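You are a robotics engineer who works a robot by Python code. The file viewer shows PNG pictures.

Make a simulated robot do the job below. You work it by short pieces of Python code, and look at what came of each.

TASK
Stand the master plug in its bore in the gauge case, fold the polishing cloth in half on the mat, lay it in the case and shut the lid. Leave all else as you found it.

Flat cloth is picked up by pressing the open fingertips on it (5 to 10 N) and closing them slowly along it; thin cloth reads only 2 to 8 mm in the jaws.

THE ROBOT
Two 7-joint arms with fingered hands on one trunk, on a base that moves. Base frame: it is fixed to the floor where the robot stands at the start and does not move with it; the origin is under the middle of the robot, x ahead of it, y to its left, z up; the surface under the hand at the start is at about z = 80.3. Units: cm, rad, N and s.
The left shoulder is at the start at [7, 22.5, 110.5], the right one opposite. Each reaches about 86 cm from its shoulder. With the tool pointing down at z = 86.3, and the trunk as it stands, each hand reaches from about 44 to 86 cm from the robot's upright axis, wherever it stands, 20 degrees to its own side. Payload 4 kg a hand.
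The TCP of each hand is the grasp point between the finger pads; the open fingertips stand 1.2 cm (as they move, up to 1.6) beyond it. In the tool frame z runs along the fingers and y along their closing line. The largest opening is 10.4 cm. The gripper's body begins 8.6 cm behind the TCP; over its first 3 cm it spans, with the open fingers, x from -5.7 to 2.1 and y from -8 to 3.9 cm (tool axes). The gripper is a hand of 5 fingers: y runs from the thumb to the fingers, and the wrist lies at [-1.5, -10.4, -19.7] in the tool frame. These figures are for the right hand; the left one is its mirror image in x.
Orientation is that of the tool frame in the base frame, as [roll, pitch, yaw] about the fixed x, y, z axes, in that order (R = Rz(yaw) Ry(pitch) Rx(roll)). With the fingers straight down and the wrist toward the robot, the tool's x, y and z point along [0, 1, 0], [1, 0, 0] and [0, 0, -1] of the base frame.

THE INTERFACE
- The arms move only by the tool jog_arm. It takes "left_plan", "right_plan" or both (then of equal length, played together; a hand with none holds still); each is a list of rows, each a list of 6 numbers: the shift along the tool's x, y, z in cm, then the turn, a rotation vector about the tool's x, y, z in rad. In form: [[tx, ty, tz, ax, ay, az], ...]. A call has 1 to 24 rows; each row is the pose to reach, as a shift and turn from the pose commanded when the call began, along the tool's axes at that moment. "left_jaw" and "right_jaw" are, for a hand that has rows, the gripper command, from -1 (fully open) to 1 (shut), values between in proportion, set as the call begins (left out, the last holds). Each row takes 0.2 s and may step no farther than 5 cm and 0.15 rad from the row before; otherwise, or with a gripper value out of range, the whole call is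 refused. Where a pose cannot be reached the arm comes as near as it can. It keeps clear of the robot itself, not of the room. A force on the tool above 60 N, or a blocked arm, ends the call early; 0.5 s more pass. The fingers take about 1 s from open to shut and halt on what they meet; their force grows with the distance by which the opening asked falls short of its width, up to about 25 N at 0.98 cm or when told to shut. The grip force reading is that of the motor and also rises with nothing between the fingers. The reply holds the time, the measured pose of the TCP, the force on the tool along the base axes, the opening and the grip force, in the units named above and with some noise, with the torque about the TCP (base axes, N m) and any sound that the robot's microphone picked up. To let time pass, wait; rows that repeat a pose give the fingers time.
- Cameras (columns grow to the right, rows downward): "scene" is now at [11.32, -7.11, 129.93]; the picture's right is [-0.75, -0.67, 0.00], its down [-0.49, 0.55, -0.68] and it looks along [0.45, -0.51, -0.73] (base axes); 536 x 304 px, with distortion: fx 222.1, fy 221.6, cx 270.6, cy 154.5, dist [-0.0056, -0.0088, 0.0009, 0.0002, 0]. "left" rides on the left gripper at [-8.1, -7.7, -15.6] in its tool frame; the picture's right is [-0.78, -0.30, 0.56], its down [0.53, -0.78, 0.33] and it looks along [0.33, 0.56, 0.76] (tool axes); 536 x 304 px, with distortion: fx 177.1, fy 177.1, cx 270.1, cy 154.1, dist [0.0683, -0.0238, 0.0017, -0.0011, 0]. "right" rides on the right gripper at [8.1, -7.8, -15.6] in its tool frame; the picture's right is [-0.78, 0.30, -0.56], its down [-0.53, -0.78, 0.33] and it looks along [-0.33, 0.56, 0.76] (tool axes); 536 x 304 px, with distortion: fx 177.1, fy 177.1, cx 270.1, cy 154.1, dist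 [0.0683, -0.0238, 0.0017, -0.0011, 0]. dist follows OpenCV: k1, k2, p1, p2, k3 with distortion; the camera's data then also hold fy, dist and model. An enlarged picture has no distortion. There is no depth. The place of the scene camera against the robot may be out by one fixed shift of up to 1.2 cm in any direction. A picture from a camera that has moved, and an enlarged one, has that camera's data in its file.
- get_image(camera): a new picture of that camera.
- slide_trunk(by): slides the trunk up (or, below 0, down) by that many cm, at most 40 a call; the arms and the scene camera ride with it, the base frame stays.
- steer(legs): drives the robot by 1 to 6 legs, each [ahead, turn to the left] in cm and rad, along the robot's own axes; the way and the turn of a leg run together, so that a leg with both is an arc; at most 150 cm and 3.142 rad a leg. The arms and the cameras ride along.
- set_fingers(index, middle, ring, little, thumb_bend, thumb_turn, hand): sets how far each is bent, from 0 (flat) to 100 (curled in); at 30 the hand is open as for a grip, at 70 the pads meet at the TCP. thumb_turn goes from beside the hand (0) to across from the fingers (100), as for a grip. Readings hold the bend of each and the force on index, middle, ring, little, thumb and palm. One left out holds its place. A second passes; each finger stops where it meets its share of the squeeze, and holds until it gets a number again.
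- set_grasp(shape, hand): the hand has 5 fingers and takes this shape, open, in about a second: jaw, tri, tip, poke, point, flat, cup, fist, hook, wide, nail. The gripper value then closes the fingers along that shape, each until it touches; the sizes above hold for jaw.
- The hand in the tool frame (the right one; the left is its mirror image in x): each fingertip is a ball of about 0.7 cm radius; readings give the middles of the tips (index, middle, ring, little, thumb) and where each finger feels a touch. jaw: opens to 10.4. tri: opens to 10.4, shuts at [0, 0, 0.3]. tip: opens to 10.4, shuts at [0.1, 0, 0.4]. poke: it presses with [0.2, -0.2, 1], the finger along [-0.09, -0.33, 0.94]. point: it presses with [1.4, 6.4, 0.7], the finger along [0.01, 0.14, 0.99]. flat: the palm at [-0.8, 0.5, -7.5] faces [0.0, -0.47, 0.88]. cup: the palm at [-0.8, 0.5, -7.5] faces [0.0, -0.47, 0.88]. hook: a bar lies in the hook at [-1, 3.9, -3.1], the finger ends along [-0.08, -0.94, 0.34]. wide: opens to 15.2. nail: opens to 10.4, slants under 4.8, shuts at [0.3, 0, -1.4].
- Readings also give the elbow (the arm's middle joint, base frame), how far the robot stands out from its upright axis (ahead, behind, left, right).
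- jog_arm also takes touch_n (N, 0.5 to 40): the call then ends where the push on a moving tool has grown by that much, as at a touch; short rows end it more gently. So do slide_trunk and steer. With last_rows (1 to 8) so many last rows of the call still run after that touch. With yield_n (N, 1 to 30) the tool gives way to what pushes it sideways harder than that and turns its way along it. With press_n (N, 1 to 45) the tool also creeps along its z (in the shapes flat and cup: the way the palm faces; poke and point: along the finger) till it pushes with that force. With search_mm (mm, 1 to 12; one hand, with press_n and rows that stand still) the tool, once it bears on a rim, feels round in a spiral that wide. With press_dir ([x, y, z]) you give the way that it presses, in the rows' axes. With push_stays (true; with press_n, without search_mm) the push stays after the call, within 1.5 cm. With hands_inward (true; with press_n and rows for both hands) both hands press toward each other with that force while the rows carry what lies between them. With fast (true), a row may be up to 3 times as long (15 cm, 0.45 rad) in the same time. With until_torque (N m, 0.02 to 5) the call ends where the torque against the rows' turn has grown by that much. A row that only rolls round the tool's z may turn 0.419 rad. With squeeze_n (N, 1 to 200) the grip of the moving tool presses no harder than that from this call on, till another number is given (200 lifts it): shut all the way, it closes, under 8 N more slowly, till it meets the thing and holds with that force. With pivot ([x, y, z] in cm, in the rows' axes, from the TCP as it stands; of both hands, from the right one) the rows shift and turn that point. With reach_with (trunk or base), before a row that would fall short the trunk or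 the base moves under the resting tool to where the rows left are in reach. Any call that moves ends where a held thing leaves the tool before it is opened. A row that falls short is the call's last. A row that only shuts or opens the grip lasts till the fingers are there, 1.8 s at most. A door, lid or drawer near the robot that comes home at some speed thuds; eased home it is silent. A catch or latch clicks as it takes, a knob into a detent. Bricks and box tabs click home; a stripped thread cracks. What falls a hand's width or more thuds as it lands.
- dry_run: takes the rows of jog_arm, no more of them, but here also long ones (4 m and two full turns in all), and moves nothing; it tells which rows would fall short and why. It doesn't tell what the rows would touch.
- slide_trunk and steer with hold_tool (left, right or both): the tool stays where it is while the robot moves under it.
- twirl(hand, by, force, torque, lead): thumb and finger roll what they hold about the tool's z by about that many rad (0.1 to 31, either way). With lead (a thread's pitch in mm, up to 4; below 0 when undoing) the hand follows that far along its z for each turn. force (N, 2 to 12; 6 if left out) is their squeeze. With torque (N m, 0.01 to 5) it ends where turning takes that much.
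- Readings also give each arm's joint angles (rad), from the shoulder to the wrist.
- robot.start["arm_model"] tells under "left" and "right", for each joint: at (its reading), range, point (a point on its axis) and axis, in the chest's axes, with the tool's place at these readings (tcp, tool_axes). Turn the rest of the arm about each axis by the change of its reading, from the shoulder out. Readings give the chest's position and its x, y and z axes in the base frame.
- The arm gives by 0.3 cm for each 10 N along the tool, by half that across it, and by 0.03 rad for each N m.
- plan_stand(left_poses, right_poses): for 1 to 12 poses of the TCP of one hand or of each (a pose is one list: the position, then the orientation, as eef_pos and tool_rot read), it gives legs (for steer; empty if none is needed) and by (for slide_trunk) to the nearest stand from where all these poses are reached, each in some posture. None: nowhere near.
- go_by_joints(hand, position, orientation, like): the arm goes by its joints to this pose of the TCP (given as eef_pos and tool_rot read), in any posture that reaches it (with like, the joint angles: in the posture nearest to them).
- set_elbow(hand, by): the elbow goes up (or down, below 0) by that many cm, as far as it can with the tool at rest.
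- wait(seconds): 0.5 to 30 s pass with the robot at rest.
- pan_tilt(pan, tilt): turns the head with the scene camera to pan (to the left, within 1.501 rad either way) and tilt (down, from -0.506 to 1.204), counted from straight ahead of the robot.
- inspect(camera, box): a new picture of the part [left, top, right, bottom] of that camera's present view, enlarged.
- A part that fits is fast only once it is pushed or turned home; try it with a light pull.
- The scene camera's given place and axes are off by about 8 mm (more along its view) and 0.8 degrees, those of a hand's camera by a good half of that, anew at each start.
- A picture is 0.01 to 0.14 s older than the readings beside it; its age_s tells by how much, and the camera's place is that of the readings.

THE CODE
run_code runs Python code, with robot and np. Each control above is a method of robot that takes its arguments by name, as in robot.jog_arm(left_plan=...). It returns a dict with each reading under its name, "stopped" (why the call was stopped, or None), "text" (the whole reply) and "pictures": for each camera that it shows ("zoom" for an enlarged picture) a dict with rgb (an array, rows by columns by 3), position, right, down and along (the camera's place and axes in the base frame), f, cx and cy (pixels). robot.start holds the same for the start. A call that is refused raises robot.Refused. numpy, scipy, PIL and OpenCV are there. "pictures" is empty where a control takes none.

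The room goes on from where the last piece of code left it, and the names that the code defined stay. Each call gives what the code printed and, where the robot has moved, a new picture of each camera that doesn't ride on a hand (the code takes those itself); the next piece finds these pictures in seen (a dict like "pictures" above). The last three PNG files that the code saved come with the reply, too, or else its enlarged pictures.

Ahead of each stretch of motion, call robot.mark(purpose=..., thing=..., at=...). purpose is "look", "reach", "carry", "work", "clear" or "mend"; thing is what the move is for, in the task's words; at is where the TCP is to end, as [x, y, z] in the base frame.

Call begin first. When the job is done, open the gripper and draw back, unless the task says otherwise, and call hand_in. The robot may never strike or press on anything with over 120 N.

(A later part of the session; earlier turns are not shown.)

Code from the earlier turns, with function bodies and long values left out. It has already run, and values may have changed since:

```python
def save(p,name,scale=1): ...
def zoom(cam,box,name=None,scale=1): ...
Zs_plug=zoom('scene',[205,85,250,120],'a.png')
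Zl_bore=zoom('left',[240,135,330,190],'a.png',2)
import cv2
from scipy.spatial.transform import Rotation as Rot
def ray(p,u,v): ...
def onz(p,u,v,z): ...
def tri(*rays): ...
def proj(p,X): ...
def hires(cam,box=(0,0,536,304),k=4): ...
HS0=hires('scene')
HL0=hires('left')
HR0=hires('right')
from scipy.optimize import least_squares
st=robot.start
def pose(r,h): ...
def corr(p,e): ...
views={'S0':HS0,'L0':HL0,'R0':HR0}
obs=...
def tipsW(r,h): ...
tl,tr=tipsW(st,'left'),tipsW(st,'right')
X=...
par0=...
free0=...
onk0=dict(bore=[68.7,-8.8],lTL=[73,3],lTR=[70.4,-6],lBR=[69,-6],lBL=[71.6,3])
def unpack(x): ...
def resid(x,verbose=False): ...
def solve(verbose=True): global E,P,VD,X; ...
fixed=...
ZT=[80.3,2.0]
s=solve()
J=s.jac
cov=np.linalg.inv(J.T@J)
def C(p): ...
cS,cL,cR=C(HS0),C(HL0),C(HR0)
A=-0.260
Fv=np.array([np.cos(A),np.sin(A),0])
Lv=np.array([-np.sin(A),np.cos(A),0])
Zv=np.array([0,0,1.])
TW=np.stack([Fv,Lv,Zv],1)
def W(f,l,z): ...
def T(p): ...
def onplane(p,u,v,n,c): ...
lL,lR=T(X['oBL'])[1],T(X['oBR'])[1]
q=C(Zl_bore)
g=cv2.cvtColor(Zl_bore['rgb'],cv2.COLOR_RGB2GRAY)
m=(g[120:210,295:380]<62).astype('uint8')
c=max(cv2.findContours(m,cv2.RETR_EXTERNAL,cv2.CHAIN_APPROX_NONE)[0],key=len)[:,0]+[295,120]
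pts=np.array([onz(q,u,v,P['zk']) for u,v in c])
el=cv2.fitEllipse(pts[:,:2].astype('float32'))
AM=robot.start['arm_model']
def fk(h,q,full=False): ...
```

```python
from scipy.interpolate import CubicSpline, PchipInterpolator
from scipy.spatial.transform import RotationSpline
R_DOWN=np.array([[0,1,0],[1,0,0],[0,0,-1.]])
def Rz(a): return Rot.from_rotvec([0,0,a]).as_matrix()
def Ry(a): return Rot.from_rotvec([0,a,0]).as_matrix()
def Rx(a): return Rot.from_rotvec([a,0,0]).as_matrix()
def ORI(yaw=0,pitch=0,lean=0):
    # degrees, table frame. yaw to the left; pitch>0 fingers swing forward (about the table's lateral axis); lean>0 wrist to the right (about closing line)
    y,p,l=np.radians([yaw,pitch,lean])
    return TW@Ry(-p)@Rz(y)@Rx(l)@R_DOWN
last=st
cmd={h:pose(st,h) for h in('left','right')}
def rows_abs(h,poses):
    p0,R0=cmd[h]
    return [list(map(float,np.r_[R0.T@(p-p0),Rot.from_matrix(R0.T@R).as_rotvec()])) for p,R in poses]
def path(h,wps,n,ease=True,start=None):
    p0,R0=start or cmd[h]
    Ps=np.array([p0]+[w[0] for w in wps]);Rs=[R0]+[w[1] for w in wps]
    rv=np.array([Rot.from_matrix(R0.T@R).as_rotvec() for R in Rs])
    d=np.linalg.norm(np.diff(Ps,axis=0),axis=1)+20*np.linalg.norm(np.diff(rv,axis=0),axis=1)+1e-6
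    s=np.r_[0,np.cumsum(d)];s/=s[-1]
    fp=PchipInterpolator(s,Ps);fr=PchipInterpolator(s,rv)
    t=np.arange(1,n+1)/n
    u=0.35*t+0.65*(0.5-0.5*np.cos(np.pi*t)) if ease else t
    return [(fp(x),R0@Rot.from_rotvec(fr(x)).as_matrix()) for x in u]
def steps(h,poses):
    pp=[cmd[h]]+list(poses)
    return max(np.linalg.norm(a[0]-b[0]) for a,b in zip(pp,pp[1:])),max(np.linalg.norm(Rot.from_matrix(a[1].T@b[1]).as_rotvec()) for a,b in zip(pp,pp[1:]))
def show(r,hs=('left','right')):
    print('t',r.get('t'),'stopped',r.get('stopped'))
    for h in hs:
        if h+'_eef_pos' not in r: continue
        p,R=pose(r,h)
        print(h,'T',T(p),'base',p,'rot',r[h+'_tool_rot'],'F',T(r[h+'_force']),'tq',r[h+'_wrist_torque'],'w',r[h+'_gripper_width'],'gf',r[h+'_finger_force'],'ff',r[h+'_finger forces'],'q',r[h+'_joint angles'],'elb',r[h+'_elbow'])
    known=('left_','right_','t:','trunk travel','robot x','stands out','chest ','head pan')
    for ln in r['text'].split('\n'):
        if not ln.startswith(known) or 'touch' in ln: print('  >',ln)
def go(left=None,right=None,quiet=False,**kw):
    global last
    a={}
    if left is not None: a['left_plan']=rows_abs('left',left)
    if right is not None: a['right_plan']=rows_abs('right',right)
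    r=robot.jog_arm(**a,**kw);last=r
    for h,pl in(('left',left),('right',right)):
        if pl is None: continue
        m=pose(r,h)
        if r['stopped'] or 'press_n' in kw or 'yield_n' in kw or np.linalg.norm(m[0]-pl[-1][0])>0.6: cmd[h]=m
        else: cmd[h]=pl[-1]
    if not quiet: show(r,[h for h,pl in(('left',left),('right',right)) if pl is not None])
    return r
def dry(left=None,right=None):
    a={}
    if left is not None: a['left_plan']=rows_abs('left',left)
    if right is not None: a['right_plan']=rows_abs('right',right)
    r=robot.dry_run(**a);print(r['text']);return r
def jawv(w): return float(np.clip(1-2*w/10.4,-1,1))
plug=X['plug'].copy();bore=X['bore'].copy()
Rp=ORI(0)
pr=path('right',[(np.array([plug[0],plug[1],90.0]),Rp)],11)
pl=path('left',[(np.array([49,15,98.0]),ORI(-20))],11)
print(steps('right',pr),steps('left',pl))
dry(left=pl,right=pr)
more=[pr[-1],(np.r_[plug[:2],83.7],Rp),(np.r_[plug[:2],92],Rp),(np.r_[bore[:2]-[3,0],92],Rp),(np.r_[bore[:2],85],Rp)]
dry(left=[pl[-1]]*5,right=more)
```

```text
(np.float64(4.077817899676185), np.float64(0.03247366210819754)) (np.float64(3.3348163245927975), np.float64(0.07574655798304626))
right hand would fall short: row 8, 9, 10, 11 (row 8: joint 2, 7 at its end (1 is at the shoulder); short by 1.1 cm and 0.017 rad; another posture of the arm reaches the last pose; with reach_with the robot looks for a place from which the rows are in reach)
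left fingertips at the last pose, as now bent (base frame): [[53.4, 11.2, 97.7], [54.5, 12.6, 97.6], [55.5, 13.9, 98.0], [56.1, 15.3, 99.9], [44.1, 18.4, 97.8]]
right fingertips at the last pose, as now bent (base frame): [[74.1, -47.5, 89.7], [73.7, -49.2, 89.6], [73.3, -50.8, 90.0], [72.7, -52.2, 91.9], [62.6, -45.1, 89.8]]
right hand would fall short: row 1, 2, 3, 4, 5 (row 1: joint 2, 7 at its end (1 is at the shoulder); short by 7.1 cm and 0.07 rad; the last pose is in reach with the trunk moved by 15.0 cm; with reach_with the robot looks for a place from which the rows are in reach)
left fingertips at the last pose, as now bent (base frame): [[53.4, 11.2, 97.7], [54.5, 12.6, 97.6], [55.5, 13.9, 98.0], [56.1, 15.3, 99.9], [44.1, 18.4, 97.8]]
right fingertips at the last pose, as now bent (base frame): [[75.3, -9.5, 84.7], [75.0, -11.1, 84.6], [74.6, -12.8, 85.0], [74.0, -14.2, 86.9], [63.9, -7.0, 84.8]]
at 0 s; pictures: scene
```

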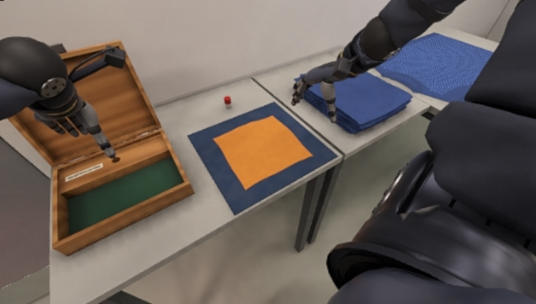

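```python
def chest(head=0.0,xy=(0,0),z=110.5): return np.array([xy[0],xy[1],z]),Rz(head)
def ik(h,p,R,q0,ch=None,w=0.0,lim=True,it=100):
    c,Rc=ch or chest()
    pt=Rc.T@(np.array(p)-c);Rt=Rc.T@R
    rg=np.array(AM[h]['range']);q=np.array(q0,float)
    for i in range(it):
        tcp,Rq,pts,axs=fk(h,q,True)
        e=np.r_[(pt-tcp)/30,Rot.from_matrix(Rt@Rq.T).as_rotvec()]
        if np.linalg.norm(e)<1e-4: break
        J=np.vstack([np.cross(axs,tcp-pts).T/30,axs.T])
        dq=J.T@np.linalg.solve(J@J.T+1e-3*np.eye(6),e)
        if lim:
            at=((q<=rg[:,0]+.021)&(dq<0))|((q>=rg[:,1]-.021)&(dq>0))
            if at.any():
                J=J*(~at);dq=J.T@np.linalg.solve(J@J.T+1e-3*np.eye(6),e)
        dq*=min(1,0.4/np.abs(dq).max());q=q+dq
        if lim: q=np.clip(q,rg[:,0]+.02,rg[:,1]-.02)
    return q,np.linalg.norm(e),Rc@pts[3]+c
rng=np.random.default_rng(0)
def sols(h,p,R,ch=None,n=40):
    rg=np.array(AM[h]['range']);out=[]
    for i in range(n):
        q,e,el=ik(h,p,R,rng.uniform(rg[:,0],rg[:,1]),ch,it=60)
        if e<1e-3 and all(np.abs(q-o[0]).max()>0.3 for o in out): out.append((q,el,min((q-rg[:,0]).min(),(rg[:,1]-q).min())))
    out.sort(key=lambda o:o[1][2])
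    return out
for nm,(p,R) in dict(start=cmd['right'],hover=pr[-1],bore=(np.r_[bore[:2],85],Rp)).items():
    print(nm)
    for q,el,m in sols('right',p,R,n=60): print('  ',q,'elbow',el,'margin %.2f'%m)
q=np.array(st['right_joint angles'])
for p,R in pr:
    q,e,el=ik('right',p,R,q);print(q,round(e,4),el)
```

```text
start
   [ 2.95  2.27 -2.23  2.15  1.17 -1.76 -0.01] elbow [  4.3  -48.74  90.61] margin 0.02
   [-0.21  0.88  0.92  2.14  1.17 -1.76 -0.01] elbow [  4.09 -48.87  90.8 ] margin 0.25
   [ 2.41  2.08 -2.    2.15  1.35 -1.41  0.1 ] elbow [ -2.12 -52.15  99.11] margin 0.37
   [-0.98  1.1   1.28  2.14  1.41 -1.28  0.13] elbow [ -3.63 -52.8  102.7 ] margin 0.17
   [ 1.49  2.02 -1.43  2.15 -1.6   0.97 -2.98] elbow [ -5.38 -53.11 111.82] margin 0.02
   [ 1.67 -0.03  1.54  2.15  2.04  1.86  1.1 ] elbow [ 39.86 -23.44 113.83] margin 0.14
   [ 1.01  2.08 -1.14  2.15  1.67 -0.73  0.15] elbow [ -4.91 -52.14 118.98] margin 0.37
   [ 2.01 -0.    1.76  2.15  1.85  1.52  0.97] elbow [ 36.96 -24.36 124.32] margin 0.37
   [ 0.38  2.32 -0.89  2.14 -0.97  0.3   2.98] elbow [  0.18 -47.75 130.71] margin 0.03
   [2.33 0.09 1.96 2.15 1.69 1.18 0.9 ] elbow [ 31.13 -27.41 132.55] margin 0.37
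   [ 0.22  2.41 -0.87  2.15  2.74 -0.19 -0.67] elbow [  3.05 -45.6  133.82] margin 0.12
   [ 0.13  2.47 -0.87  2.14  0.17  0.18  1.93] elbow [  5.06 -44.14 135.41] margin 0.09
   [ 0.09  2.5  -0.87  2.15 -2.77 -0.19 -1.4 ] elbow [  5.86 -43.57 135.95] margin 0.07
   [ 0.02  2.55 -0.88  2.15  0.74  0.24  1.41] elbow [  7.71 -42.27 136.98] margin 0.02
   [ 0.02  2.55 -0.88  2.14 -2.4  -0.23 -1.73] elbow [  7.71 -42.27 136.99] margin 0.02
   [2.61 0.23 2.1  2.15 1.55 0.86 0.88] elbow [ 24.02 -31.61 137.33] margin 0.36
   [ 2.62  0.23  2.1   2.14 -1.6  -0.85 -2.26] elbow [ 23.76 -31.77 137.44] margin 0.35
   [2.95 0.44 2.23 2.14 1.26 0.45 1.  ] elbow [ 13.86 -38.09 138.83] margin 0.02
   [ 2.89  0.4   2.21  2.14 -1.81 -0.52 -2.19] elbow [ 15.65 -36.92 138.96] margin 0.08
hover
   [ 1.    0.25  0.4   1.15 -0.07 -1.51 -0.25] elbow [ 34.66 -31.43  94.8 ] margin 0.50
   [ 0.97  0.65 -0.26  1.15  0.55 -1.41  0.17] elbow [ 29.87 -42.17  97.04] margin 0.60
   [ 0.98  0.7  -0.35  1.15 -2.53  1.38 -2.93] elbow [ 29.42 -43.18  97.83] margin 0.07
   [ 1.14  0.04  0.8   1.14 -0.45 -1.44 -0.51] elbow [ 37.51 -25.2   98.12] margin 0.44
   [1.17 0.01 0.86 1.15 2.63 1.42 2.59] elbow [ 37.87 -24.41  98.89] margin 0.23
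   [ 1.05  0.8  -0.57  1.15  0.76 -1.31  0.3 ] elbow [ 28.51 -45.3  100.07] margin 0.70
   [ 1.2   0.9  -0.92  1.15  0.96 -1.19  0.41] elbow [ 27.61 -47.42 103.77] margin 0.82
   [ 1.2   0.9  -0.92  1.15 -2.18  1.19 -2.73] elbow [ 27.6  -47.45 103.82] margin 0.27
   [ 1.41  0.97 -1.33  1.15 -1.99  1.06 -2.65] elbow [ 27.18 -48.52 107.84] margin 0.35
   [ 1.55 -0.13  1.55  1.15  2.08  1.12  2.28] elbow [ 39.95 -20.15 109.7 ] margin 0.27
   [ 1.55  0.98 -1.56  1.15  1.26 -0.98  0.53] elbow [ 27.14 -48.68 110.12] margin 1.00
   [ 1.62 -0.13  1.68  1.14 -1.16 -1.05 -0.9 ] elbow [ 39.94 -20.25 111.78] margin 0.27
   [ 1.71  0.96 -1.85  1.15 -1.75  0.88 -2.59] elbow [ 27.28 -48.47 112.91] margin 0.42
   [ 1.91  0.91 -2.21  1.15 -1.56  0.75 -2.57] elbow [ 27.79 -47.45 116.55] margin 0.35
   [ 1.91  0.9  -2.23  1.15  1.59 -0.74  0.57] elbow [ 27.82 -47.4  116.68] margin 0.34
   [-1.13  2.3   0.7   1.15  1.73 -0.65  0.56] elbow [ 28.35 -46.28 118.87] margin 0.02
   [ 2.04  0.82 -2.52  1.15 -1.34  0.62 -2.59] elbow [ 28.62 -45.71 119.73] margin 0.05
   [-1.04  2.39  0.46  1.14 -1.19  0.54 -2.64] elbow [ 29.26 -44.33 121.41] margin 0.11
   [ 1.95  0.03  2.31  1.14 -1.72 -0.66 -0.97] elbow [ 38.04 -24.82 121.6 ] margin 0.25
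   [-0.99  2.52  0.2   1.15  2.32 -0.42  0.33] elbow [ 30.64 -41.36 123.81] margin 0.05
   [2.04 0.13 2.52 1.15 1.15 0.52 2.24] elbow [ 36.74 -27.79 123.91] margin 0.04
bore
   [ 0.84 -0.31 -0.04  1.22 -0.45 -1.49  0.37] elbow [ 31.75 -12.28  91.14] margin 0.09
   [ 0.84 -0.32 -0.03  1.22  2.68  1.48 -2.78] elbow [ 31.68 -12.01  91.19] margin 0.08
   [ 0.95  0.02 -0.56  1.22  0.05 -1.56  0.73] elbow [ 34.77 -22.12  92.6 ] margin 0.42
   [ 1.08  0.18 -0.88  1.22 -2.8   1.52 -2.2 ] elbow [ 36.51 -26.73  96.25] margin 0.06
   [ 1.23  0.26 -1.17  1.22  0.57 -1.44  1.11] elbow [ 37.73 -29.33 100.48] margin 0.57
   [ 1.41  0.31 -1.49  1.22  0.81 -1.32  1.26] elbow [ 38.67 -30.58 105.66] margin 0.69
   [ 1.5   0.31 -1.64  1.22 -2.23  1.25 -1.82] elbow [ 38.95 -30.6  108.2 ] margin 0.64
   [ 1.6   0.29 -1.81  1.22  1.03 -1.17  1.38] elbow [ 39.13 -30.17 110.97] margin 0.70
   [ 1.69  0.27 -1.97  1.22 -2.01  1.09 -1.72] elbow [ 39.18 -29.39 113.46] margin 0.60
   [ 1.81  0.2  -2.21  1.22  1.31 -0.94  1.49] elbow [ 39.   -27.33 117.19] margin 0.36
   [ 1.95  0.06 -2.51  1.22 -1.58  0.74 -1.62] elbow [ 38.27 -23.3  121.16] margin 0.05
   [ 1.96  0.04 -2.54  1.22  1.59 -0.72  1.52] elbow [ 38.16 -22.81 121.5 ] margin 0.02
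[-0.03  2.55 -0.83  2.12  0.82  0.22  1.38] 0.0 [  9.2  -42.22 136.94]
[-0.1   2.54 -0.75  2.08  0.84  0.2   1.42] 0.0 [ 11.07 -42.37 136.6 ]
[-0.2   2.54 -0.65  2.03  0.88  0.17  1.47] 0.0001 [ 13.68 -42.27 136.14]
[-0.31  2.55 -0.55  1.95  0.87  0.15  1.58] 0.0001 [ 16.75 -41.86 135.45]
[-0.42  2.55 -0.43  1.85  0.59  0.12  1.94] 0.0 [ 19.58 -41.69 134.29]
[-0.53  2.55 -0.32  1.73  0.08  0.12  2.52] 0.0001 [ 22.3  -41.51 132.79]
[-0.64  2.55 -0.2   1.59 -0.32  0.16  2.98] 0.0001 [ 24.8  -41.33 131.01]
[-0.75  2.55 -0.12  1.45 -0.29  0.22  2.98] 0.0271 [ 27.03 -41.19 128.98]
[-0.85  2.55 -0.04  1.31 -0.27  0.28  2.98] 0.0527 [ 28.8  -41.07 126.98]
[-0.93  2.55  0.02  1.19 -0.26  0.33  2.98] 0.0738 [ 30.09 -40.97 125.25]
[-0.98  2.55  0.06  1.11 -0.26  0.37  2.98] 0.0881 [ 30.88 -40.9  124.02]
at 0 s; pictures: none, as the robot has not moved
```

```python
qs=np.array(st['right_joint angles'])
for zh in (91,):
  for guess in ([1.2,0.9,-0.92,1.15,0.96,-1.19,0.41],[1.41,0.97,-1.33,1.15,1.15,-1.06,0.5]):
    qh,e,el=ik('right',np.r_[plug[:2]-Fv[:2]*1.0,zh],Rp,guess);print(qh,e,el)
    for t in np.linspace(0,1,11):
        p,R,pts,_=fk('right',qs+(qh-qs)*t,True);p=p+[0,0,110.5]
        print('  %.1f'%t,p,T(p),'z axis',R[:,2],'elbow',pts[3]+[0,0,110.5])
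```

```text
[ 1.2   0.93 -0.91  1.21  0.97 -1.22  0.43] 6.316478892571985e-06 [ 26.87 -48.08 104.02]
  0.0 [ 35.79 -49.38  93.4 ] [ 47.29 -38.52  93.4 ] z axis [-0.  0. -1.] elbow [  7.99 -41.9  137.25]
  0.1 [ 38.95 -53.99  93.65] [ 51.52 -42.16  93.65] z axis [ 0.12 -0.07 -0.99] elbow [  5.26 -45.97 133.71]
  0.2 [ 41.73 -58.04  93.48] [ 55.25 -45.36  93.48] z axis [ 0.2  -0.13 -0.97] elbow [  3.53 -49.42 129.36]
  0.3 [ 44.37 -61.24  92.79] [ 58.62 -47.78  92.79] z axis [ 0.25 -0.17 -0.95] elbow [  2.97 -52.16 124.51]
  0.4 [ 47.1  -63.34  91.64] [ 61.8  -49.1   91.64] z axis [ 0.26 -0.19 -0.95] elbow [  3.67 -54.12 119.51]
  0.5 [ 50.12 -64.09  90.24] [ 64.91 -49.06  90.24] z axis [ 0.26 -0.19 -0.95] elbow [  5.6  -55.24 114.73]
  0.6 [ 53.51 -63.37  88.91] [ 68.   -47.49  88.91] z axis [ 0.23 -0.17 -0.96] elbow [  8.65 -55.5  110.51]
  0.7 [ 57.2  -61.12  88.02] [ 70.99 -44.36  88.02] z axis [ 0.19 -0.13 -0.97] elbow [ 12.61 -54.88 107.14]
  0.8 [ 61.   -57.41  87.93] [ 73.71 -39.8   87.93] z axis [ 0.14 -0.08 -0.99] elbow [ 17.2  -53.41 104.87]
  0.9 [ 64.57 -52.41  88.88] [ 75.87 -34.05  88.88] z axis [ 0.07 -0.03 -1.  ] elbow [ 22.07 -51.12 103.81]
  1.0 [ 67.53 -46.39  91.  ] [ 77.19 -27.47  91.  ] z axis [ 0. -0. -1.] elbow [ 26.87 -48.08 104.02]
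[ 1.43  1.   -1.32  1.21  1.15 -1.08  0.52] 9.426348935636259e-06 [ 26.36 -49.17 108.2 ]
  0.0 [ 35.79 -49.38  93.4 ] [ 47.29 -38.52  93.4 ] z axis [-0.  0. -1.] elbow [  7.99 -41.9  137.25]
  0.1 [ 38.04 -54.65  93.67] [ 50.81 -43.03  93.67] z axis [ 0.12 -0.05 -0.99] elbow [  4.65 -45.86 133.77]
  0.2 [ 39.84 -59.09  92.98] [ 53.69 -46.86  92.98] z axis [ 0.2  -0.09 -0.98] elbow [  2.46 -49.24 129.4 ]
  0.3 [ 41.71 -62.33  91.39] [ 56.33 -49.52  91.39] z axis [ 0.24 -0.1  -0.97] elbow [  1.65 -51.95 124.51]
  0.4 [ 44.07 -64.12  89.22] [ 59.07 -50.64  89.22] z axis [ 0.24 -0.1  -0.96] elbow [  2.28 -53.93 119.55]
  0.5 [ 47.16 -64.34  86.99] [ 62.11 -50.05  86.99] z axis [ 0.23 -0.08 -0.97] elbow [  4.32 -55.14 114.94]
  0.6 [ 50.98 -62.99  85.26] [ 65.46 -47.77  85.26] z axis [ 0.2  -0.05 -0.98] elbow [  7.6  -55.53 111.08]
  0.7 [ 55.31 -60.25  84.53] [ 68.94 -44.    84.53] z axis [ 0.16 -0.02 -0.99] elbow [ 11.83 -55.11 108.3 ]
  0.8 [ 59.8  -56.36  85.16] [ 72.28 -39.09  85.16] z axis [ 0.11  0.01 -0.99] elbow [ 16.65 -53.88 106.84]
  0.9 [ 64.02 -51.63  87.32] [ 75.14 -33.44  87.32] z axis [ 0.05  0.02 -1.  ] elbow [ 21.64 -51.89 106.81]
  1.0 [ 67.53 -46.39  91.  ] [ 77.19 -27.47  91.  ] z axis [ 0. -0. -1.] elbow [ 26.36 -49.17 108.2 ]
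at 0 s; pictures: none, as the robot has not moved
```

```python
print('stack',T(onz(cS,1410,535,80)),T(onz(cS,1175,355,80)),[proj(cS,onz(cS,1410,535,80)+[0,0,h]) for h in(3,4,5)])
tgt=np.r_[plug[:2]-Fv[:2]*0.5,92.0]
qh,e,el=ik('right',tgt,Rp,[1.1,0.85,-0.7,1.2,0.85,-1.3,0.35]);print(qh,e,el)
zs=[fk('right',qs+(qh-qs)*t)[0][2]+110.5 for t in np.linspace(0,1,11)];print(np.array(zs))
def eul(R): return [float(a) for a in Rot.from_matrix(R).as_euler('xyz')]
assert min(zs)>89.5
robot.mark(purpose='reach',thing='master plug',at=[float(plug[0]),float(plug[1]),83.7])
r=robot.go_by_joints(hand='right',position=[float(a) for a in tgt],orientation=eul(Rp),like=[float(a) for a in qh]);last=r
show(r);cmd['right']=pose(r,'right')
print(r['robot x, y, heading'],r['chest position'])
R1=robot.get_image(camera='right')['pictures']['right'];save(R1,'a.png',2)
```

```text
stack [ 44.22 -54.23  80.  ] [ 75.8 -54.8  80. ] [array([1420.41,  506.11]), array([1424.04,  496.07]), array([1427.74,  485.8 ])]
[ 1.12  0.85 -0.69  1.18  0.85 -1.31  0.35] 6.4324343668094585e-06 [ 28.04 -46.55 102.11]
[93.4  93.72 93.91 93.81 93.31 92.47 91.46 90.58 90.18 90.58 92.  ]
t 3.8 stopped None
left T [62.25  8.   95.84] base [62.22 -8.27 95.84] rot [-3.14, -0.001, 1.571] F [-0.31 -0.39 -0.3 ] tq [-0.01, 0.0, 0.01] w 10.35 gf 0.0 ff [0.1, 0.0, 0.0, 0.0, 0.1, 0.0] q [1.756, 0.038, -1.677, 1.281, -1.986, 1.333, -1.824] elb [39.36, 21.84, 116.4]
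right T [ 77.71 -27.4   92.  ] base [ 68.05 -46.46  92.  ] rot [3.138, 0.0, 1.311] F [ 0.27 -0.24  0.4 ] tq [0.01, 0.02, 0.02] w 10.36 gf 0.1 ff [0.0, 0.0, 0.0, 0.0, 0.1, 0.0] q [1.117, 0.853, -0.684, 1.18, 0.843, -1.311, 0.354] elb [28.03, -46.28, 101.73]
[-0.23, 0.08, -0.001] [-0.02, -0.11, 110.56]
at 4 s; pictures: scene, a.png
```

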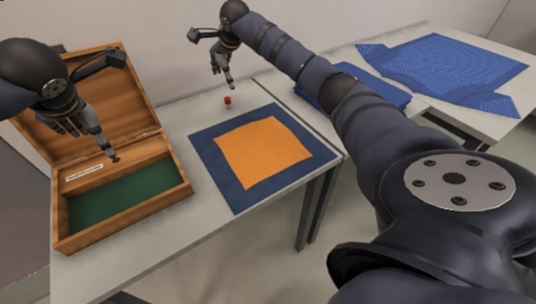

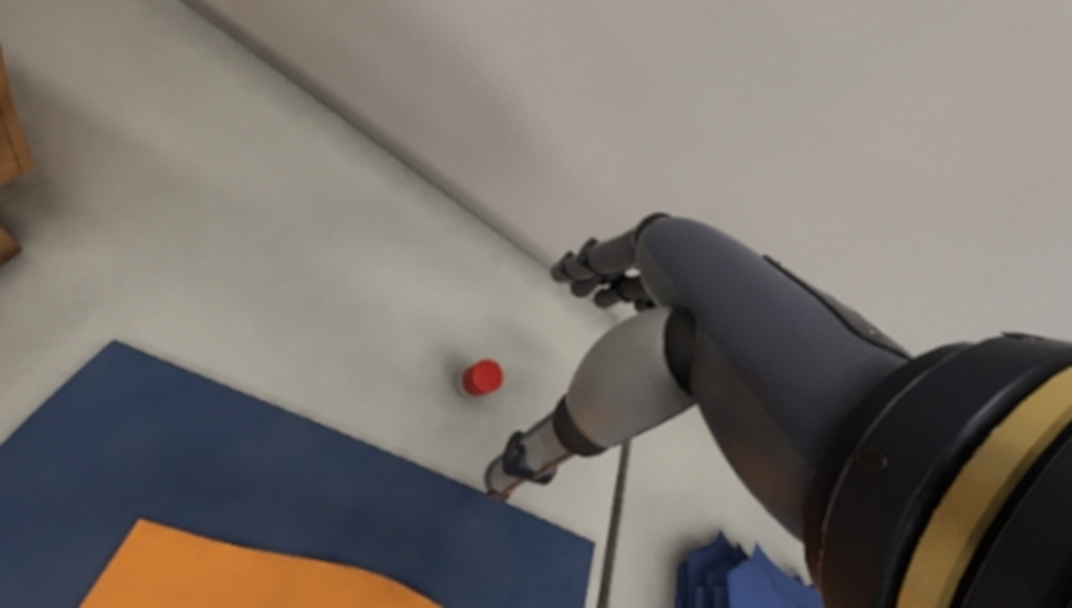

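```python
HR1=hires('right',box=(0,60,340,304));save(HR1,'hr1.png')
c=C(HR1)
for k in('plug','matFL','matFR','cFL','lidBR','oBR','bBR'): print(k,proj(c,X[k]))
```

```text
plug [970.06 524.83]
matFL [259.57 441.79]
matFR [1185.27  839.34]
cFL [308.79 784.68]
lidBR [-42.14 154.53]
oBR [-30.84 172.01]
bBR [ 84.72 269.81]
at 4 s; pictures: hr1.png
```

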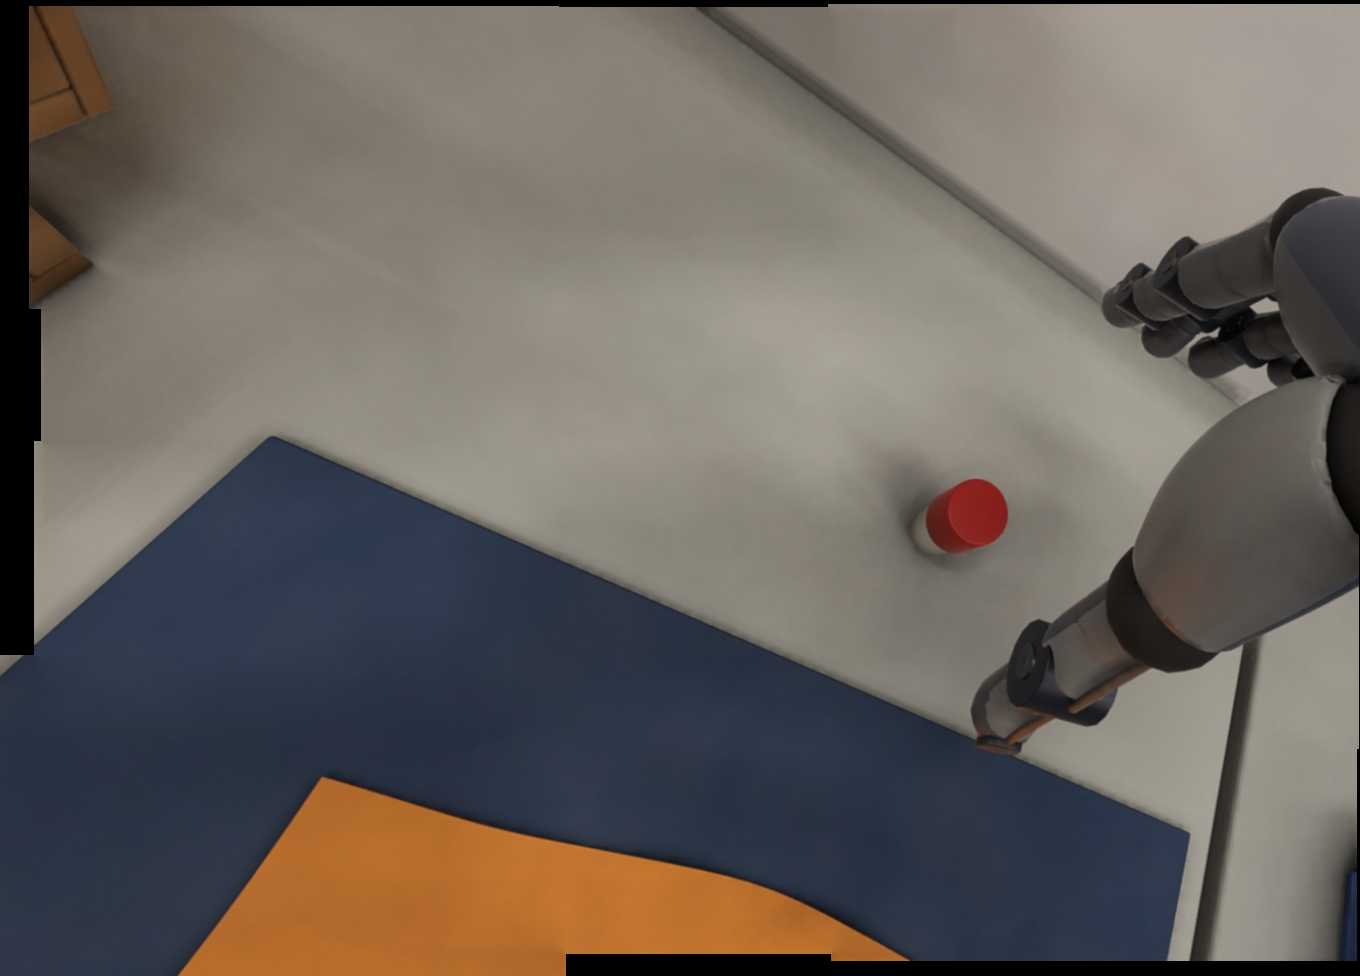

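View /workdir/runs/start0/hr1.png

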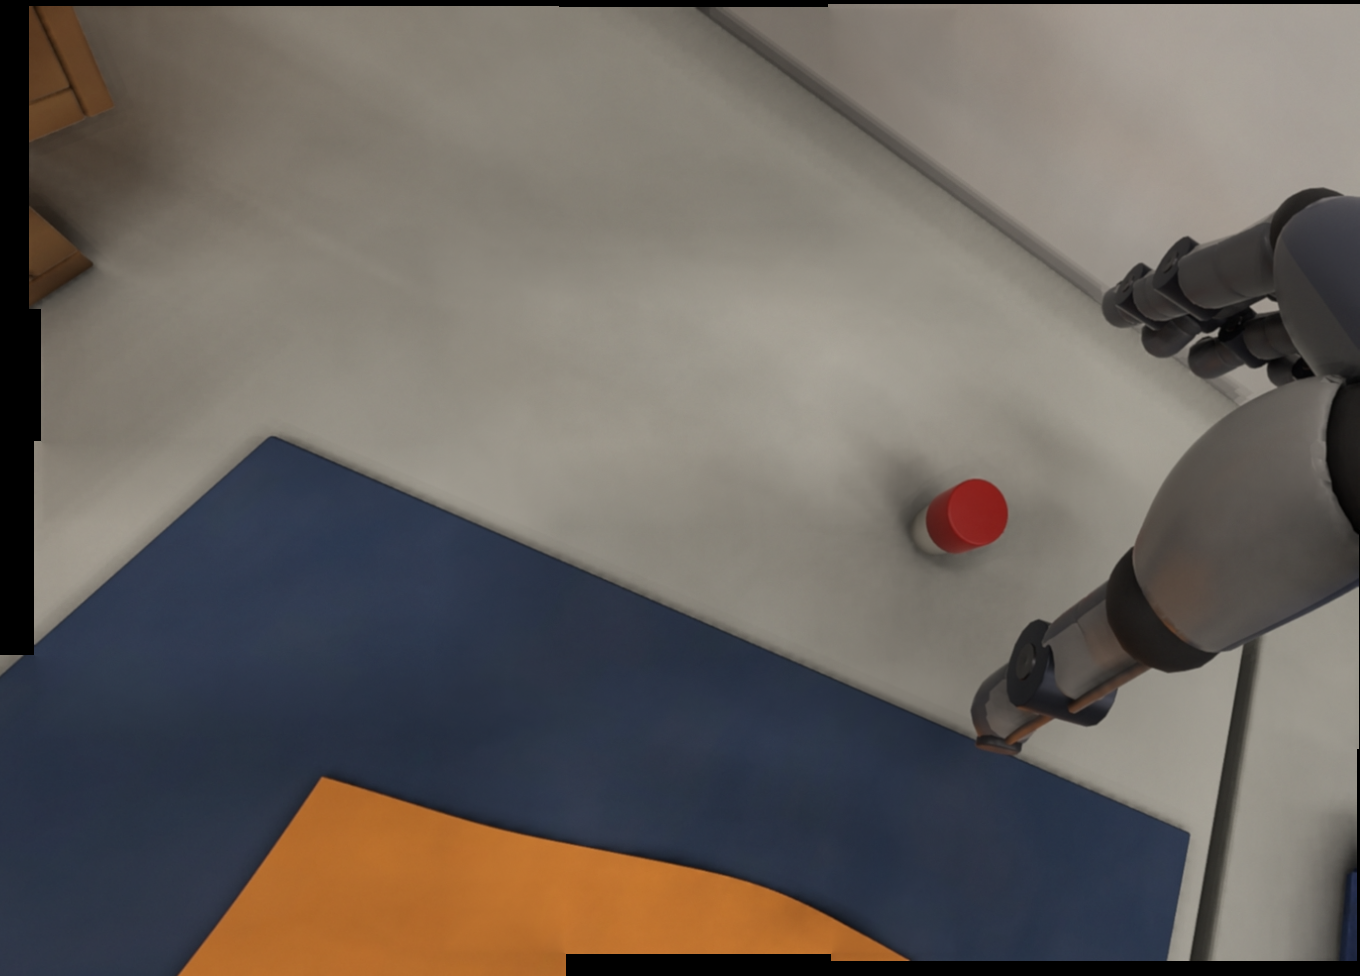

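```python
views['R1']=HR1
obs['R1']=dict(plug=(977.5,512.5),matFL=(273,435),matFR=(1190,832),cFL=(322,776),bBR=(93,264))
s=solve()
for k in 'plug bore cNL cNR cFL cFR oBL oFR'.split(): print(k,X[k],T(X[k]))
print('lid outer corner',T(onplane(C(HR1),113,107,Lv,T(X['oBR'])[1])))
```

```text
L0 iBR [-1.19  2.55]
tip S0 [1.83 3.21]
tip S0 [-1.18  0.15]
tip S0 [-1.45 -3.48]
tip S0 [ 3.76 -0.82]
tip S0 [3.51 2.2 ]
tip S0 [ 2.15 -2.5 ]
tip R0 [-0.75  3.4 ]
tip R0 [ 0.66 -5.17]
tip R0 [-1.01  2.78]
tip R0 [  7.45 -11.87]
tip L0 [-1.79  8.78]
tip L0 [1.28 3.21]
tip L0 [-0.03  1.76]
tip L0 [-8.44  0.87]
cost 20.693443885673638 {'scene': (array([-1.06,  0.48,  2.3 ]), array([-0.37, -0.22,  0.14])), 'left': (array([-0.07, -0.17, -0.13]), array([ 0.12,  0.09, -0.32])), 'right': (array([-0.17,  0.52,  0.29]), array([-0.4 , -0.2 ,  0.02]))}
{'zt': np.float64(79.908), 'mx': np.float64(47.2), 'my': np.float64(-40.158), 'ma': np.float64(-0.258), 'mw': np.float64(16.752), 'md': np.float64(16.531), 'zm': np.float64(80.067), 'bx': np.float64(62.839), 'by': np.float64(-6.714), 'ba': np.float64(-0.26), 'bw': np.float64(14.001), 'bd': np.float64(11.942), 'wall': np.float64(0.971), 'zr': np.float64(84.444), 'zk': np.float64(83.415), 'yk': np.float64(3.049), 'zf': np.float64(80.887)}
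plug [ 68.9  -46.88  84.05] [ 78.64 -27.59  84.05]
bore [69.84 -8.56 83.41] [69.69  9.68 83.41]
cNL [ 38.57 -26.23  80.41] [ 44.02 -15.44  80.41]
cNR [ 32.48 -47.16  80.42] [ 43.52 -37.23  80.42]
cFL [ 59.75 -32.53  80.4 ] [ 66.1  -16.08  80.4 ]
cFR [ 53.62 -53.5   80.37] [ 65.57 -37.92  80.37]
oBL [77.98  3.75 84.44] [74.39 23.67 84.44]
oFR [ 47.7  -17.18  84.44] [50.51 -4.34 84.44]
lid outer corner [76.92 -4.33 84.12]
at 4 s; pictures: none, as the robot has not moved
```

```python
plug=X['plug'].copy();bore=X['bore'].copy()
g=np.r_[plug[:2],83.8]+Lv*0.2-Fv*0.05
pr=path('right',[(g+[0,0,3.5],Rp),(g,Rp)],10)
pl=path('left',[(np.array([49,15,98.0]),ORI(-20))],10)
print(steps('right',pr),steps('left',pl))
robot.mark(purpose='reach',thing='master plug',at=[float(a) for a in g])
r=go(left=pl,right=pr,right_jaw=jawv(4.4))
print(r['right_fingertips']);print(np.array([T(x) for x in tipsW(r,'right')]),T(plug))
Z=zoom('right',[200,110,320,230],'a.png',2)
```

```text
(np.float64(1.113981351737521), np.float64(0.0008909913199720214)) (np.float64(3.6327674613342027), np.float64(0.08251417900278955))
t 6.2 stopped None
left T [43.37 27.14 98.02] base [48.89 15.08 98.02] rot [3.138, -0.001, 0.959] F [0.07 0.12 0.  ] tq [-0.04, -0.01, -0.05] w 10.36 gf 0.1 ff [0.0, 0.0, 0.0, 0.0, 0.0, 0.1] q [1.789, 1.002, -1.588, 2.117, -1.724, 1.093, -2.559] elb [25.89, 49.13, 114.89]
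right T [ 78.62 -27.47  83.71] base [ 68.91 -46.76  83.71] rot [-3.139, -0.001, 1.309] F [0.34 0.3  0.5 ] tq [0.0, 0.01, -0.02] w 4.44 gf 0.1 ff [0.1, 0.1, 0.1, 0.0, 0.1, 0.0] q [0.991, 0.813, -0.688, 1.098, 0.812, -1.14, 0.346] elb [27.6, -45.51, 99.14]
  > left joints allow a turn about the tool's z of: [0.175, -5.934]
  > right joints allow a turn about the tool's z of: [1.396, -0.873]
[[0.61, 2.94, 0.44], [-1.16, 2.89, 0.37], [-2.67, 3.06, -0.08], [-4.24, 3.24, -1.25], [-0.03, -2.94, 0.3]]
[[ 81.55 -26.87  83.26]
 [ 81.5  -28.64  83.33]
 [ 81.67 -30.15  83.78]
 [ 81.85 -31.72  84.95]
 [ 75.67 -27.5   83.42]] [ 78.64 -27.59  84.05]
at 6 s; pictures: scene, a.png
```

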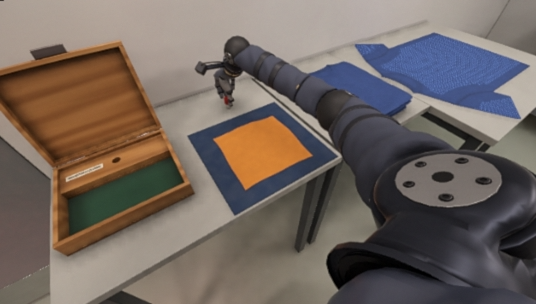

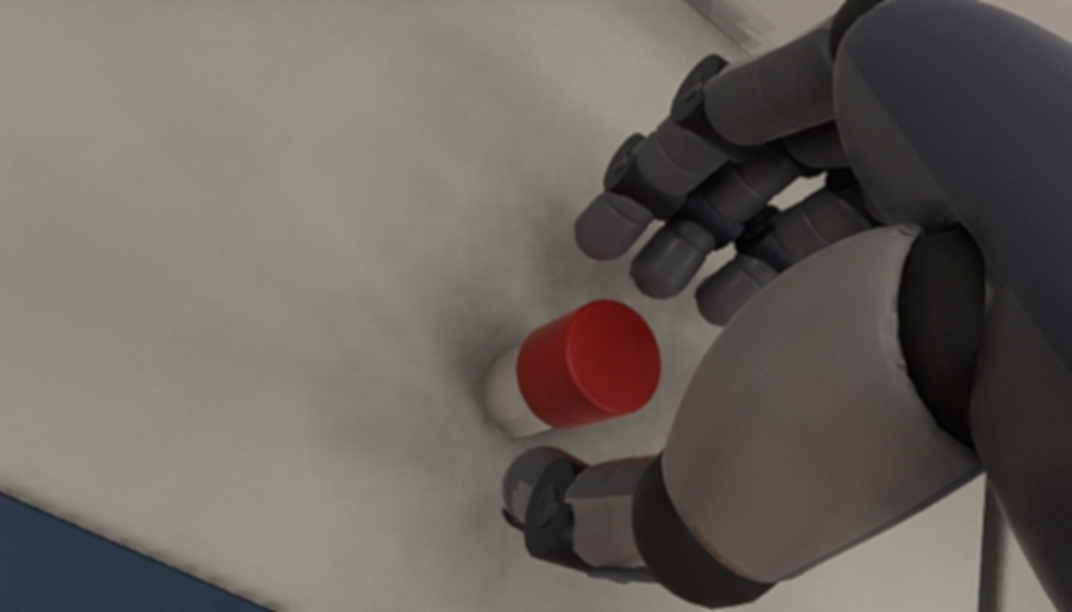

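```python
Z['cam']='right';views['R2']=Z;obs['R2']=dict(plug=(613.5/2-.25,357/2-.25))
print(proj(C(Z),X['plug'])*2)
for z in (79.9,82,82.2): print(z,proj(C(Z),np.r_[X['plug'][:2],z])*2)
print([proj(C(Z),x)*2 for x in tipsW(last,'right')])
HS1=hires('scene',box=(0,30,268,270));save(HS1,'hs1.png')
L1=robot.get_image(camera='left')['pictures']['left'];save(L1,'b.png',2)
```

```text
[609.57 360.76]
79.9 [509.85 398.41]
82 [556.42 380.83]
82.2 [561.25 379.01]
[array([601.47, 240.73]), array([662.03, 282.08]), array([724.5, 303.9]), array([809.98, 318.38]), array([542.53, 500.11])]
at 6 s; pictures: hs1.png, b.png
```

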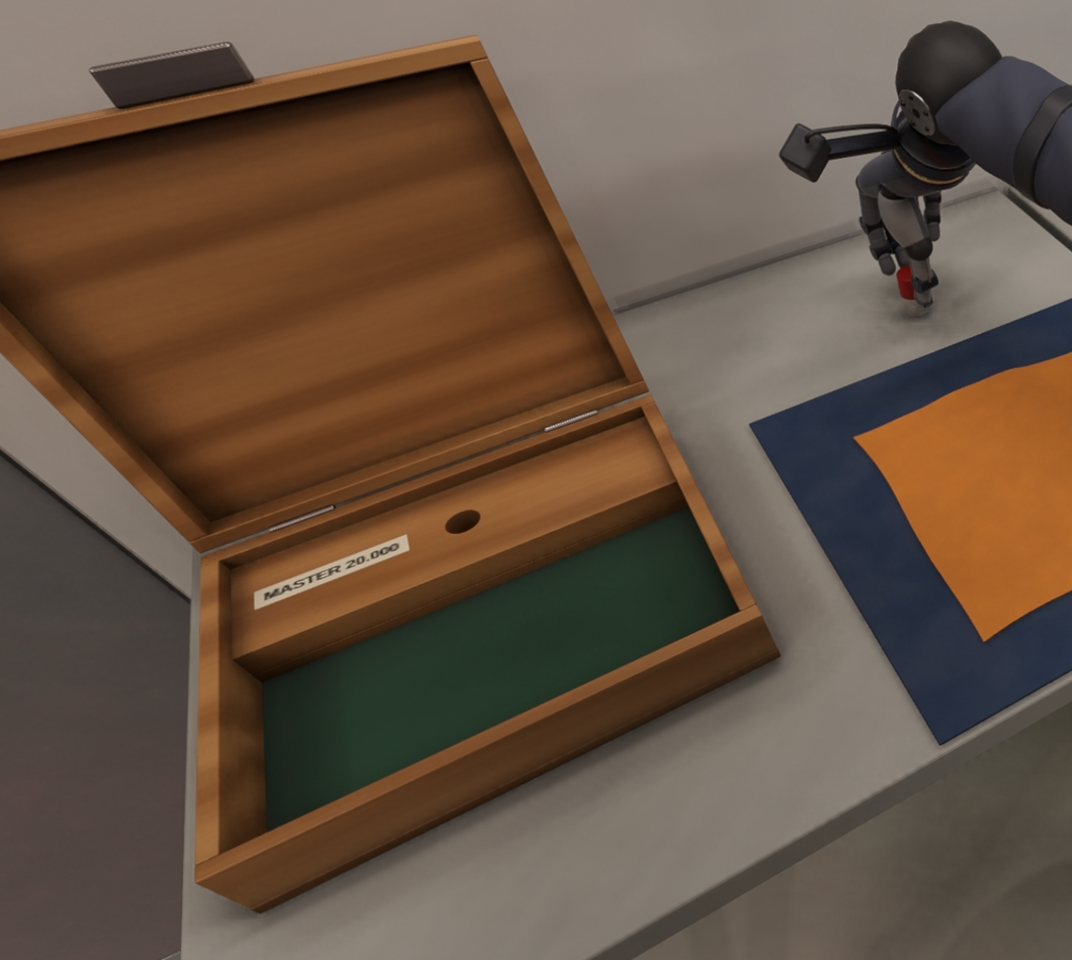

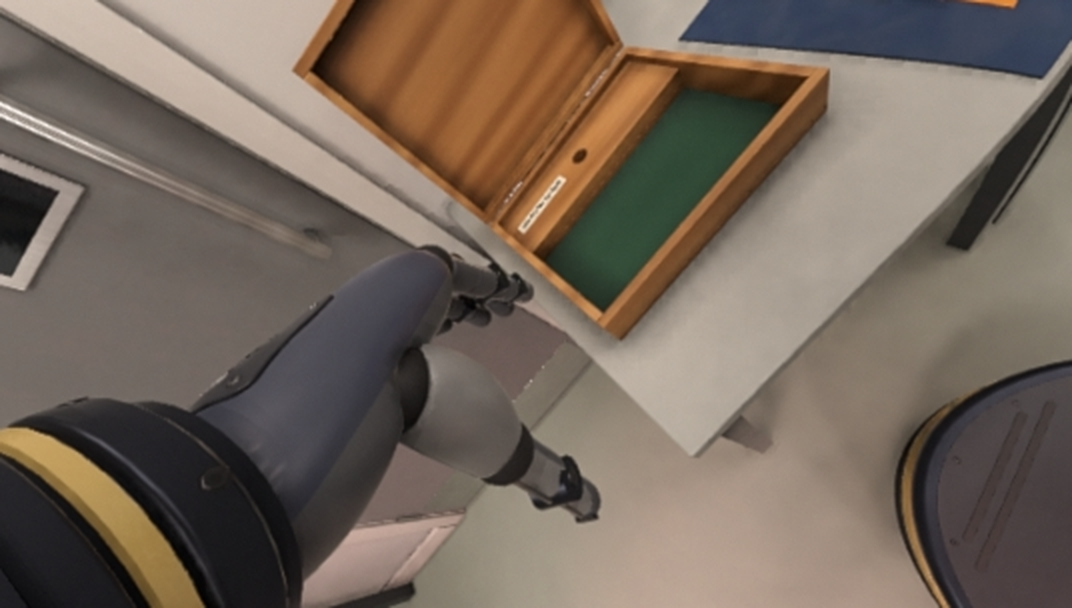

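```python
p0=cmd['right'][0]
r=go(right=[(p0+[0,0,-0.1],Rp)]*4,right_jaw=1,squeeze_n=16)
print(r['right_fingertips']);print(np.array([T(x) for x in tipsW(r,'right')]))
Zg=zoom('right',[220,135,310,205],'a.png',2);Zg['cam']='right'
Zg2=zoom('scene',[195,70,265,125],'b.png',2);Zg2['cam']='scene'
```

```text
t 7.4 stopped None
right T [ 78.62 -27.47  83.69] base [ 68.92 -46.76  83.69] rot [-3.141, -0.001, 1.309] F [ 0.37 -0.21  0.9 ] tq [-0.01, 0.01, 0.02] w 1.88 gf 0.0 ff [0.0, 1.4, 0.0, 0.1, 1.3, 0.1] q [0.991, 0.812, -0.688, 1.096, 0.812, -1.138, 0.346] elb [27.6, -45.51, 99.14]
  > right_touch: [-, [-0.78, 0.89, 0.34], -, -, [-0.09, -1.32, 0.36]]
  > right joints allow a turn about the tool's z of: [1.396, -0.873]
[[0.67, 1.5, 0.4], [-1.11, 1.45, 0.38], [-2.74, 1.4, -0.01], [-4.33, 1.82, -1.26], [-0.03, -1.91, 0.29]]
[[ 80.13 -26.8   83.29]
 [ 80.07 -28.58  83.31]
 [ 80.02 -30.21  83.7 ]
 [ 80.44 -31.8   84.94]
 [ 76.71 -27.5   83.4 ]]
at 7 s; pictures: scene, a.png, b.png
```

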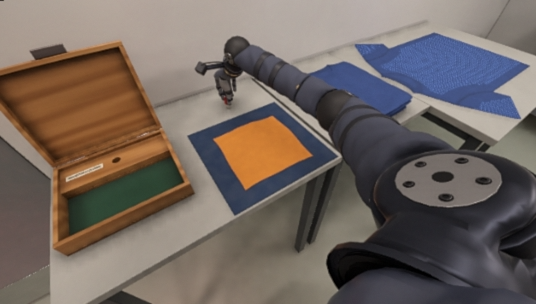

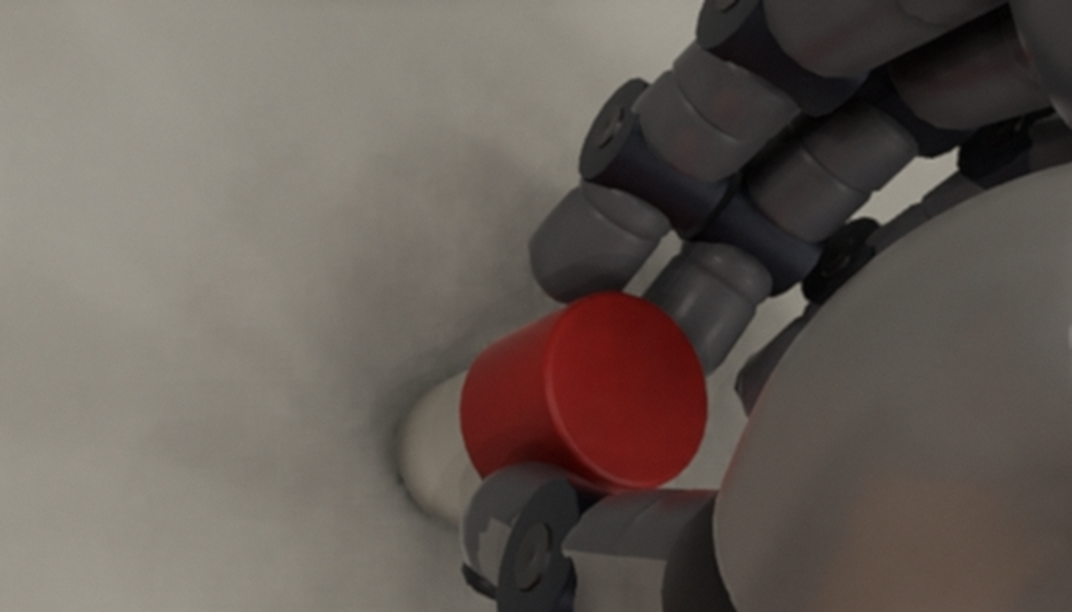

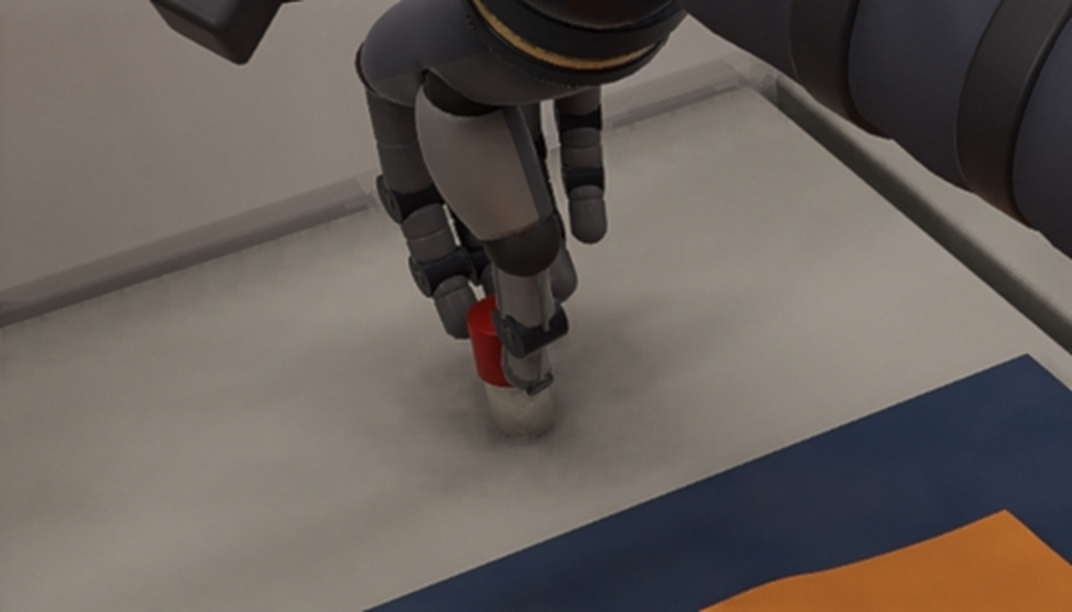

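```python
r=robot.wait(seconds=0.5);last=r;show(r,['right'])
print(r['right_fingertips'])
Zg=zoom('right',[220,135,310,205],'a.png',2);Zg['cam']='right'
```

```text
t 7.9 stopped None
right T [ 78.63 -27.47  83.7 ] base [ 68.93 -46.76  83.7 ] rot [-3.141, -0.001, 1.309] F [-0.4   0.72  0.3 ] tq [-0.06, -0.02, -0.02] w 1.55 gf 8.0 ff [2.5, 2.1, 0.0, 0.1, 5.0, 0.1] q [0.991, 0.812, -0.688, 1.096, 0.812, -1.138, 0.346] elb [27.6, -45.51, 99.14]
  > right_touch: [[0.42, 0.92, 0.47], [-0.74, 0.89, 0.42], -, -, [-0.11, -1.34, 0.29]]
[[0.58, 1.41, 0.36], [-1.11, 1.45, 0.38], [-2.71, 0.84, -0.07], [-4.22, 1.05, -1.18], [-0.03, -1.91, 0.29]]
at 8 s; pictures: scene, a.png
```

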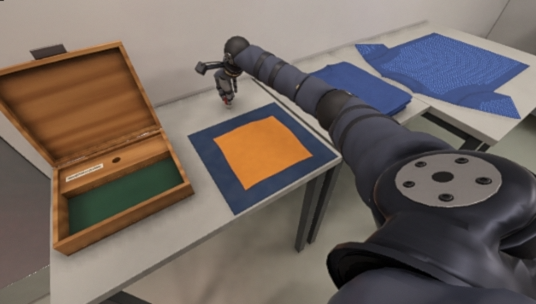

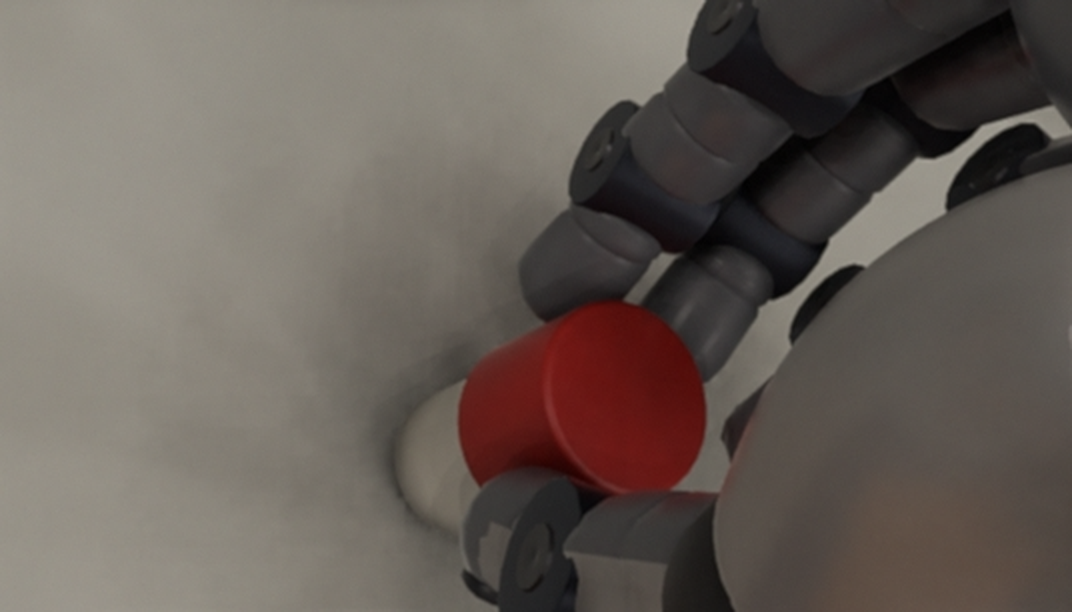

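```python
tb=T(bore)
hov=W(tb[0]+0.2,tb[1]+0.25,89.0)
pr=path('right',[(W(78.2,-27.2,86.5),Rp),(W(74,-22,91),Rp),(W(68.2,-8,92),Rp),(W(68.8,5,91.3),Rp),(hov,Rp)],18)
print(steps('right',pr));d=dry(right=pr)
if 'short' not in d['text']:
    robot.mark(purpose='carry',thing='master plug',at=[float(bore[0]),float(bore[1]),85.2])
    r=go(right=pr)
    print(r['right_fingertips'])
    Zb=zoom('right',[190,135,310,225],'a.png',2);Zb['cam']='right'
    Zb2=zoom('left',[250,30,330,100],'b.png',2);Zb2['cam']='left'
    Zb3=zoom('scene',[70,115,160,175],'c.png',2);Zb3['cam']='scene'
```

```text
(np.float64(3.5339241611289838), np.float64(0.0))
every row is in reach
right fingertips at the last pose, as now bent (base frame): [[71.6, -8.2, 88.6], [71.1, -9.8, 88.6], [70.1, -11.2, 89.0], [69.9, -12.8, 90.2], [68.2, -7.9, 88.7]]
t 11.9 stopped None
right T [69.75  9.9  88.84] base [69.95 -8.36 88.84] rot [-3.135, 0.002, 1.311] F [-0.28 -0.49 -0.4 ] tq [0.03, -0.04, 0.03] w 1.48 gf 15.5 ff [7.3, 7.5, 0.0, 0.1, 13.6, 0.1] q [1.19, 0.197, -0.949, 1.22, 0.452, -1.56, 0.972] elb [37.78, -27.51, 99.44]
  > right_touch: [[0.24, 0.96, 0.44], [-0.9, 0.99, 0.42], -, -, [-0.06, -1.17, 0.33]]
  > right joints allow a turn about the tool's z of: [1.047, -1.745]
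[[0.58, 1.41, 0.36], [-1.16, 1.28, 0.42], [-2.65, 0.95, 0.08], [-4.13, 1.12, -1.2], [0.12, -1.7, 0.27]]
at 12 s; pictures: scene, a.png, b.png, c.png
```

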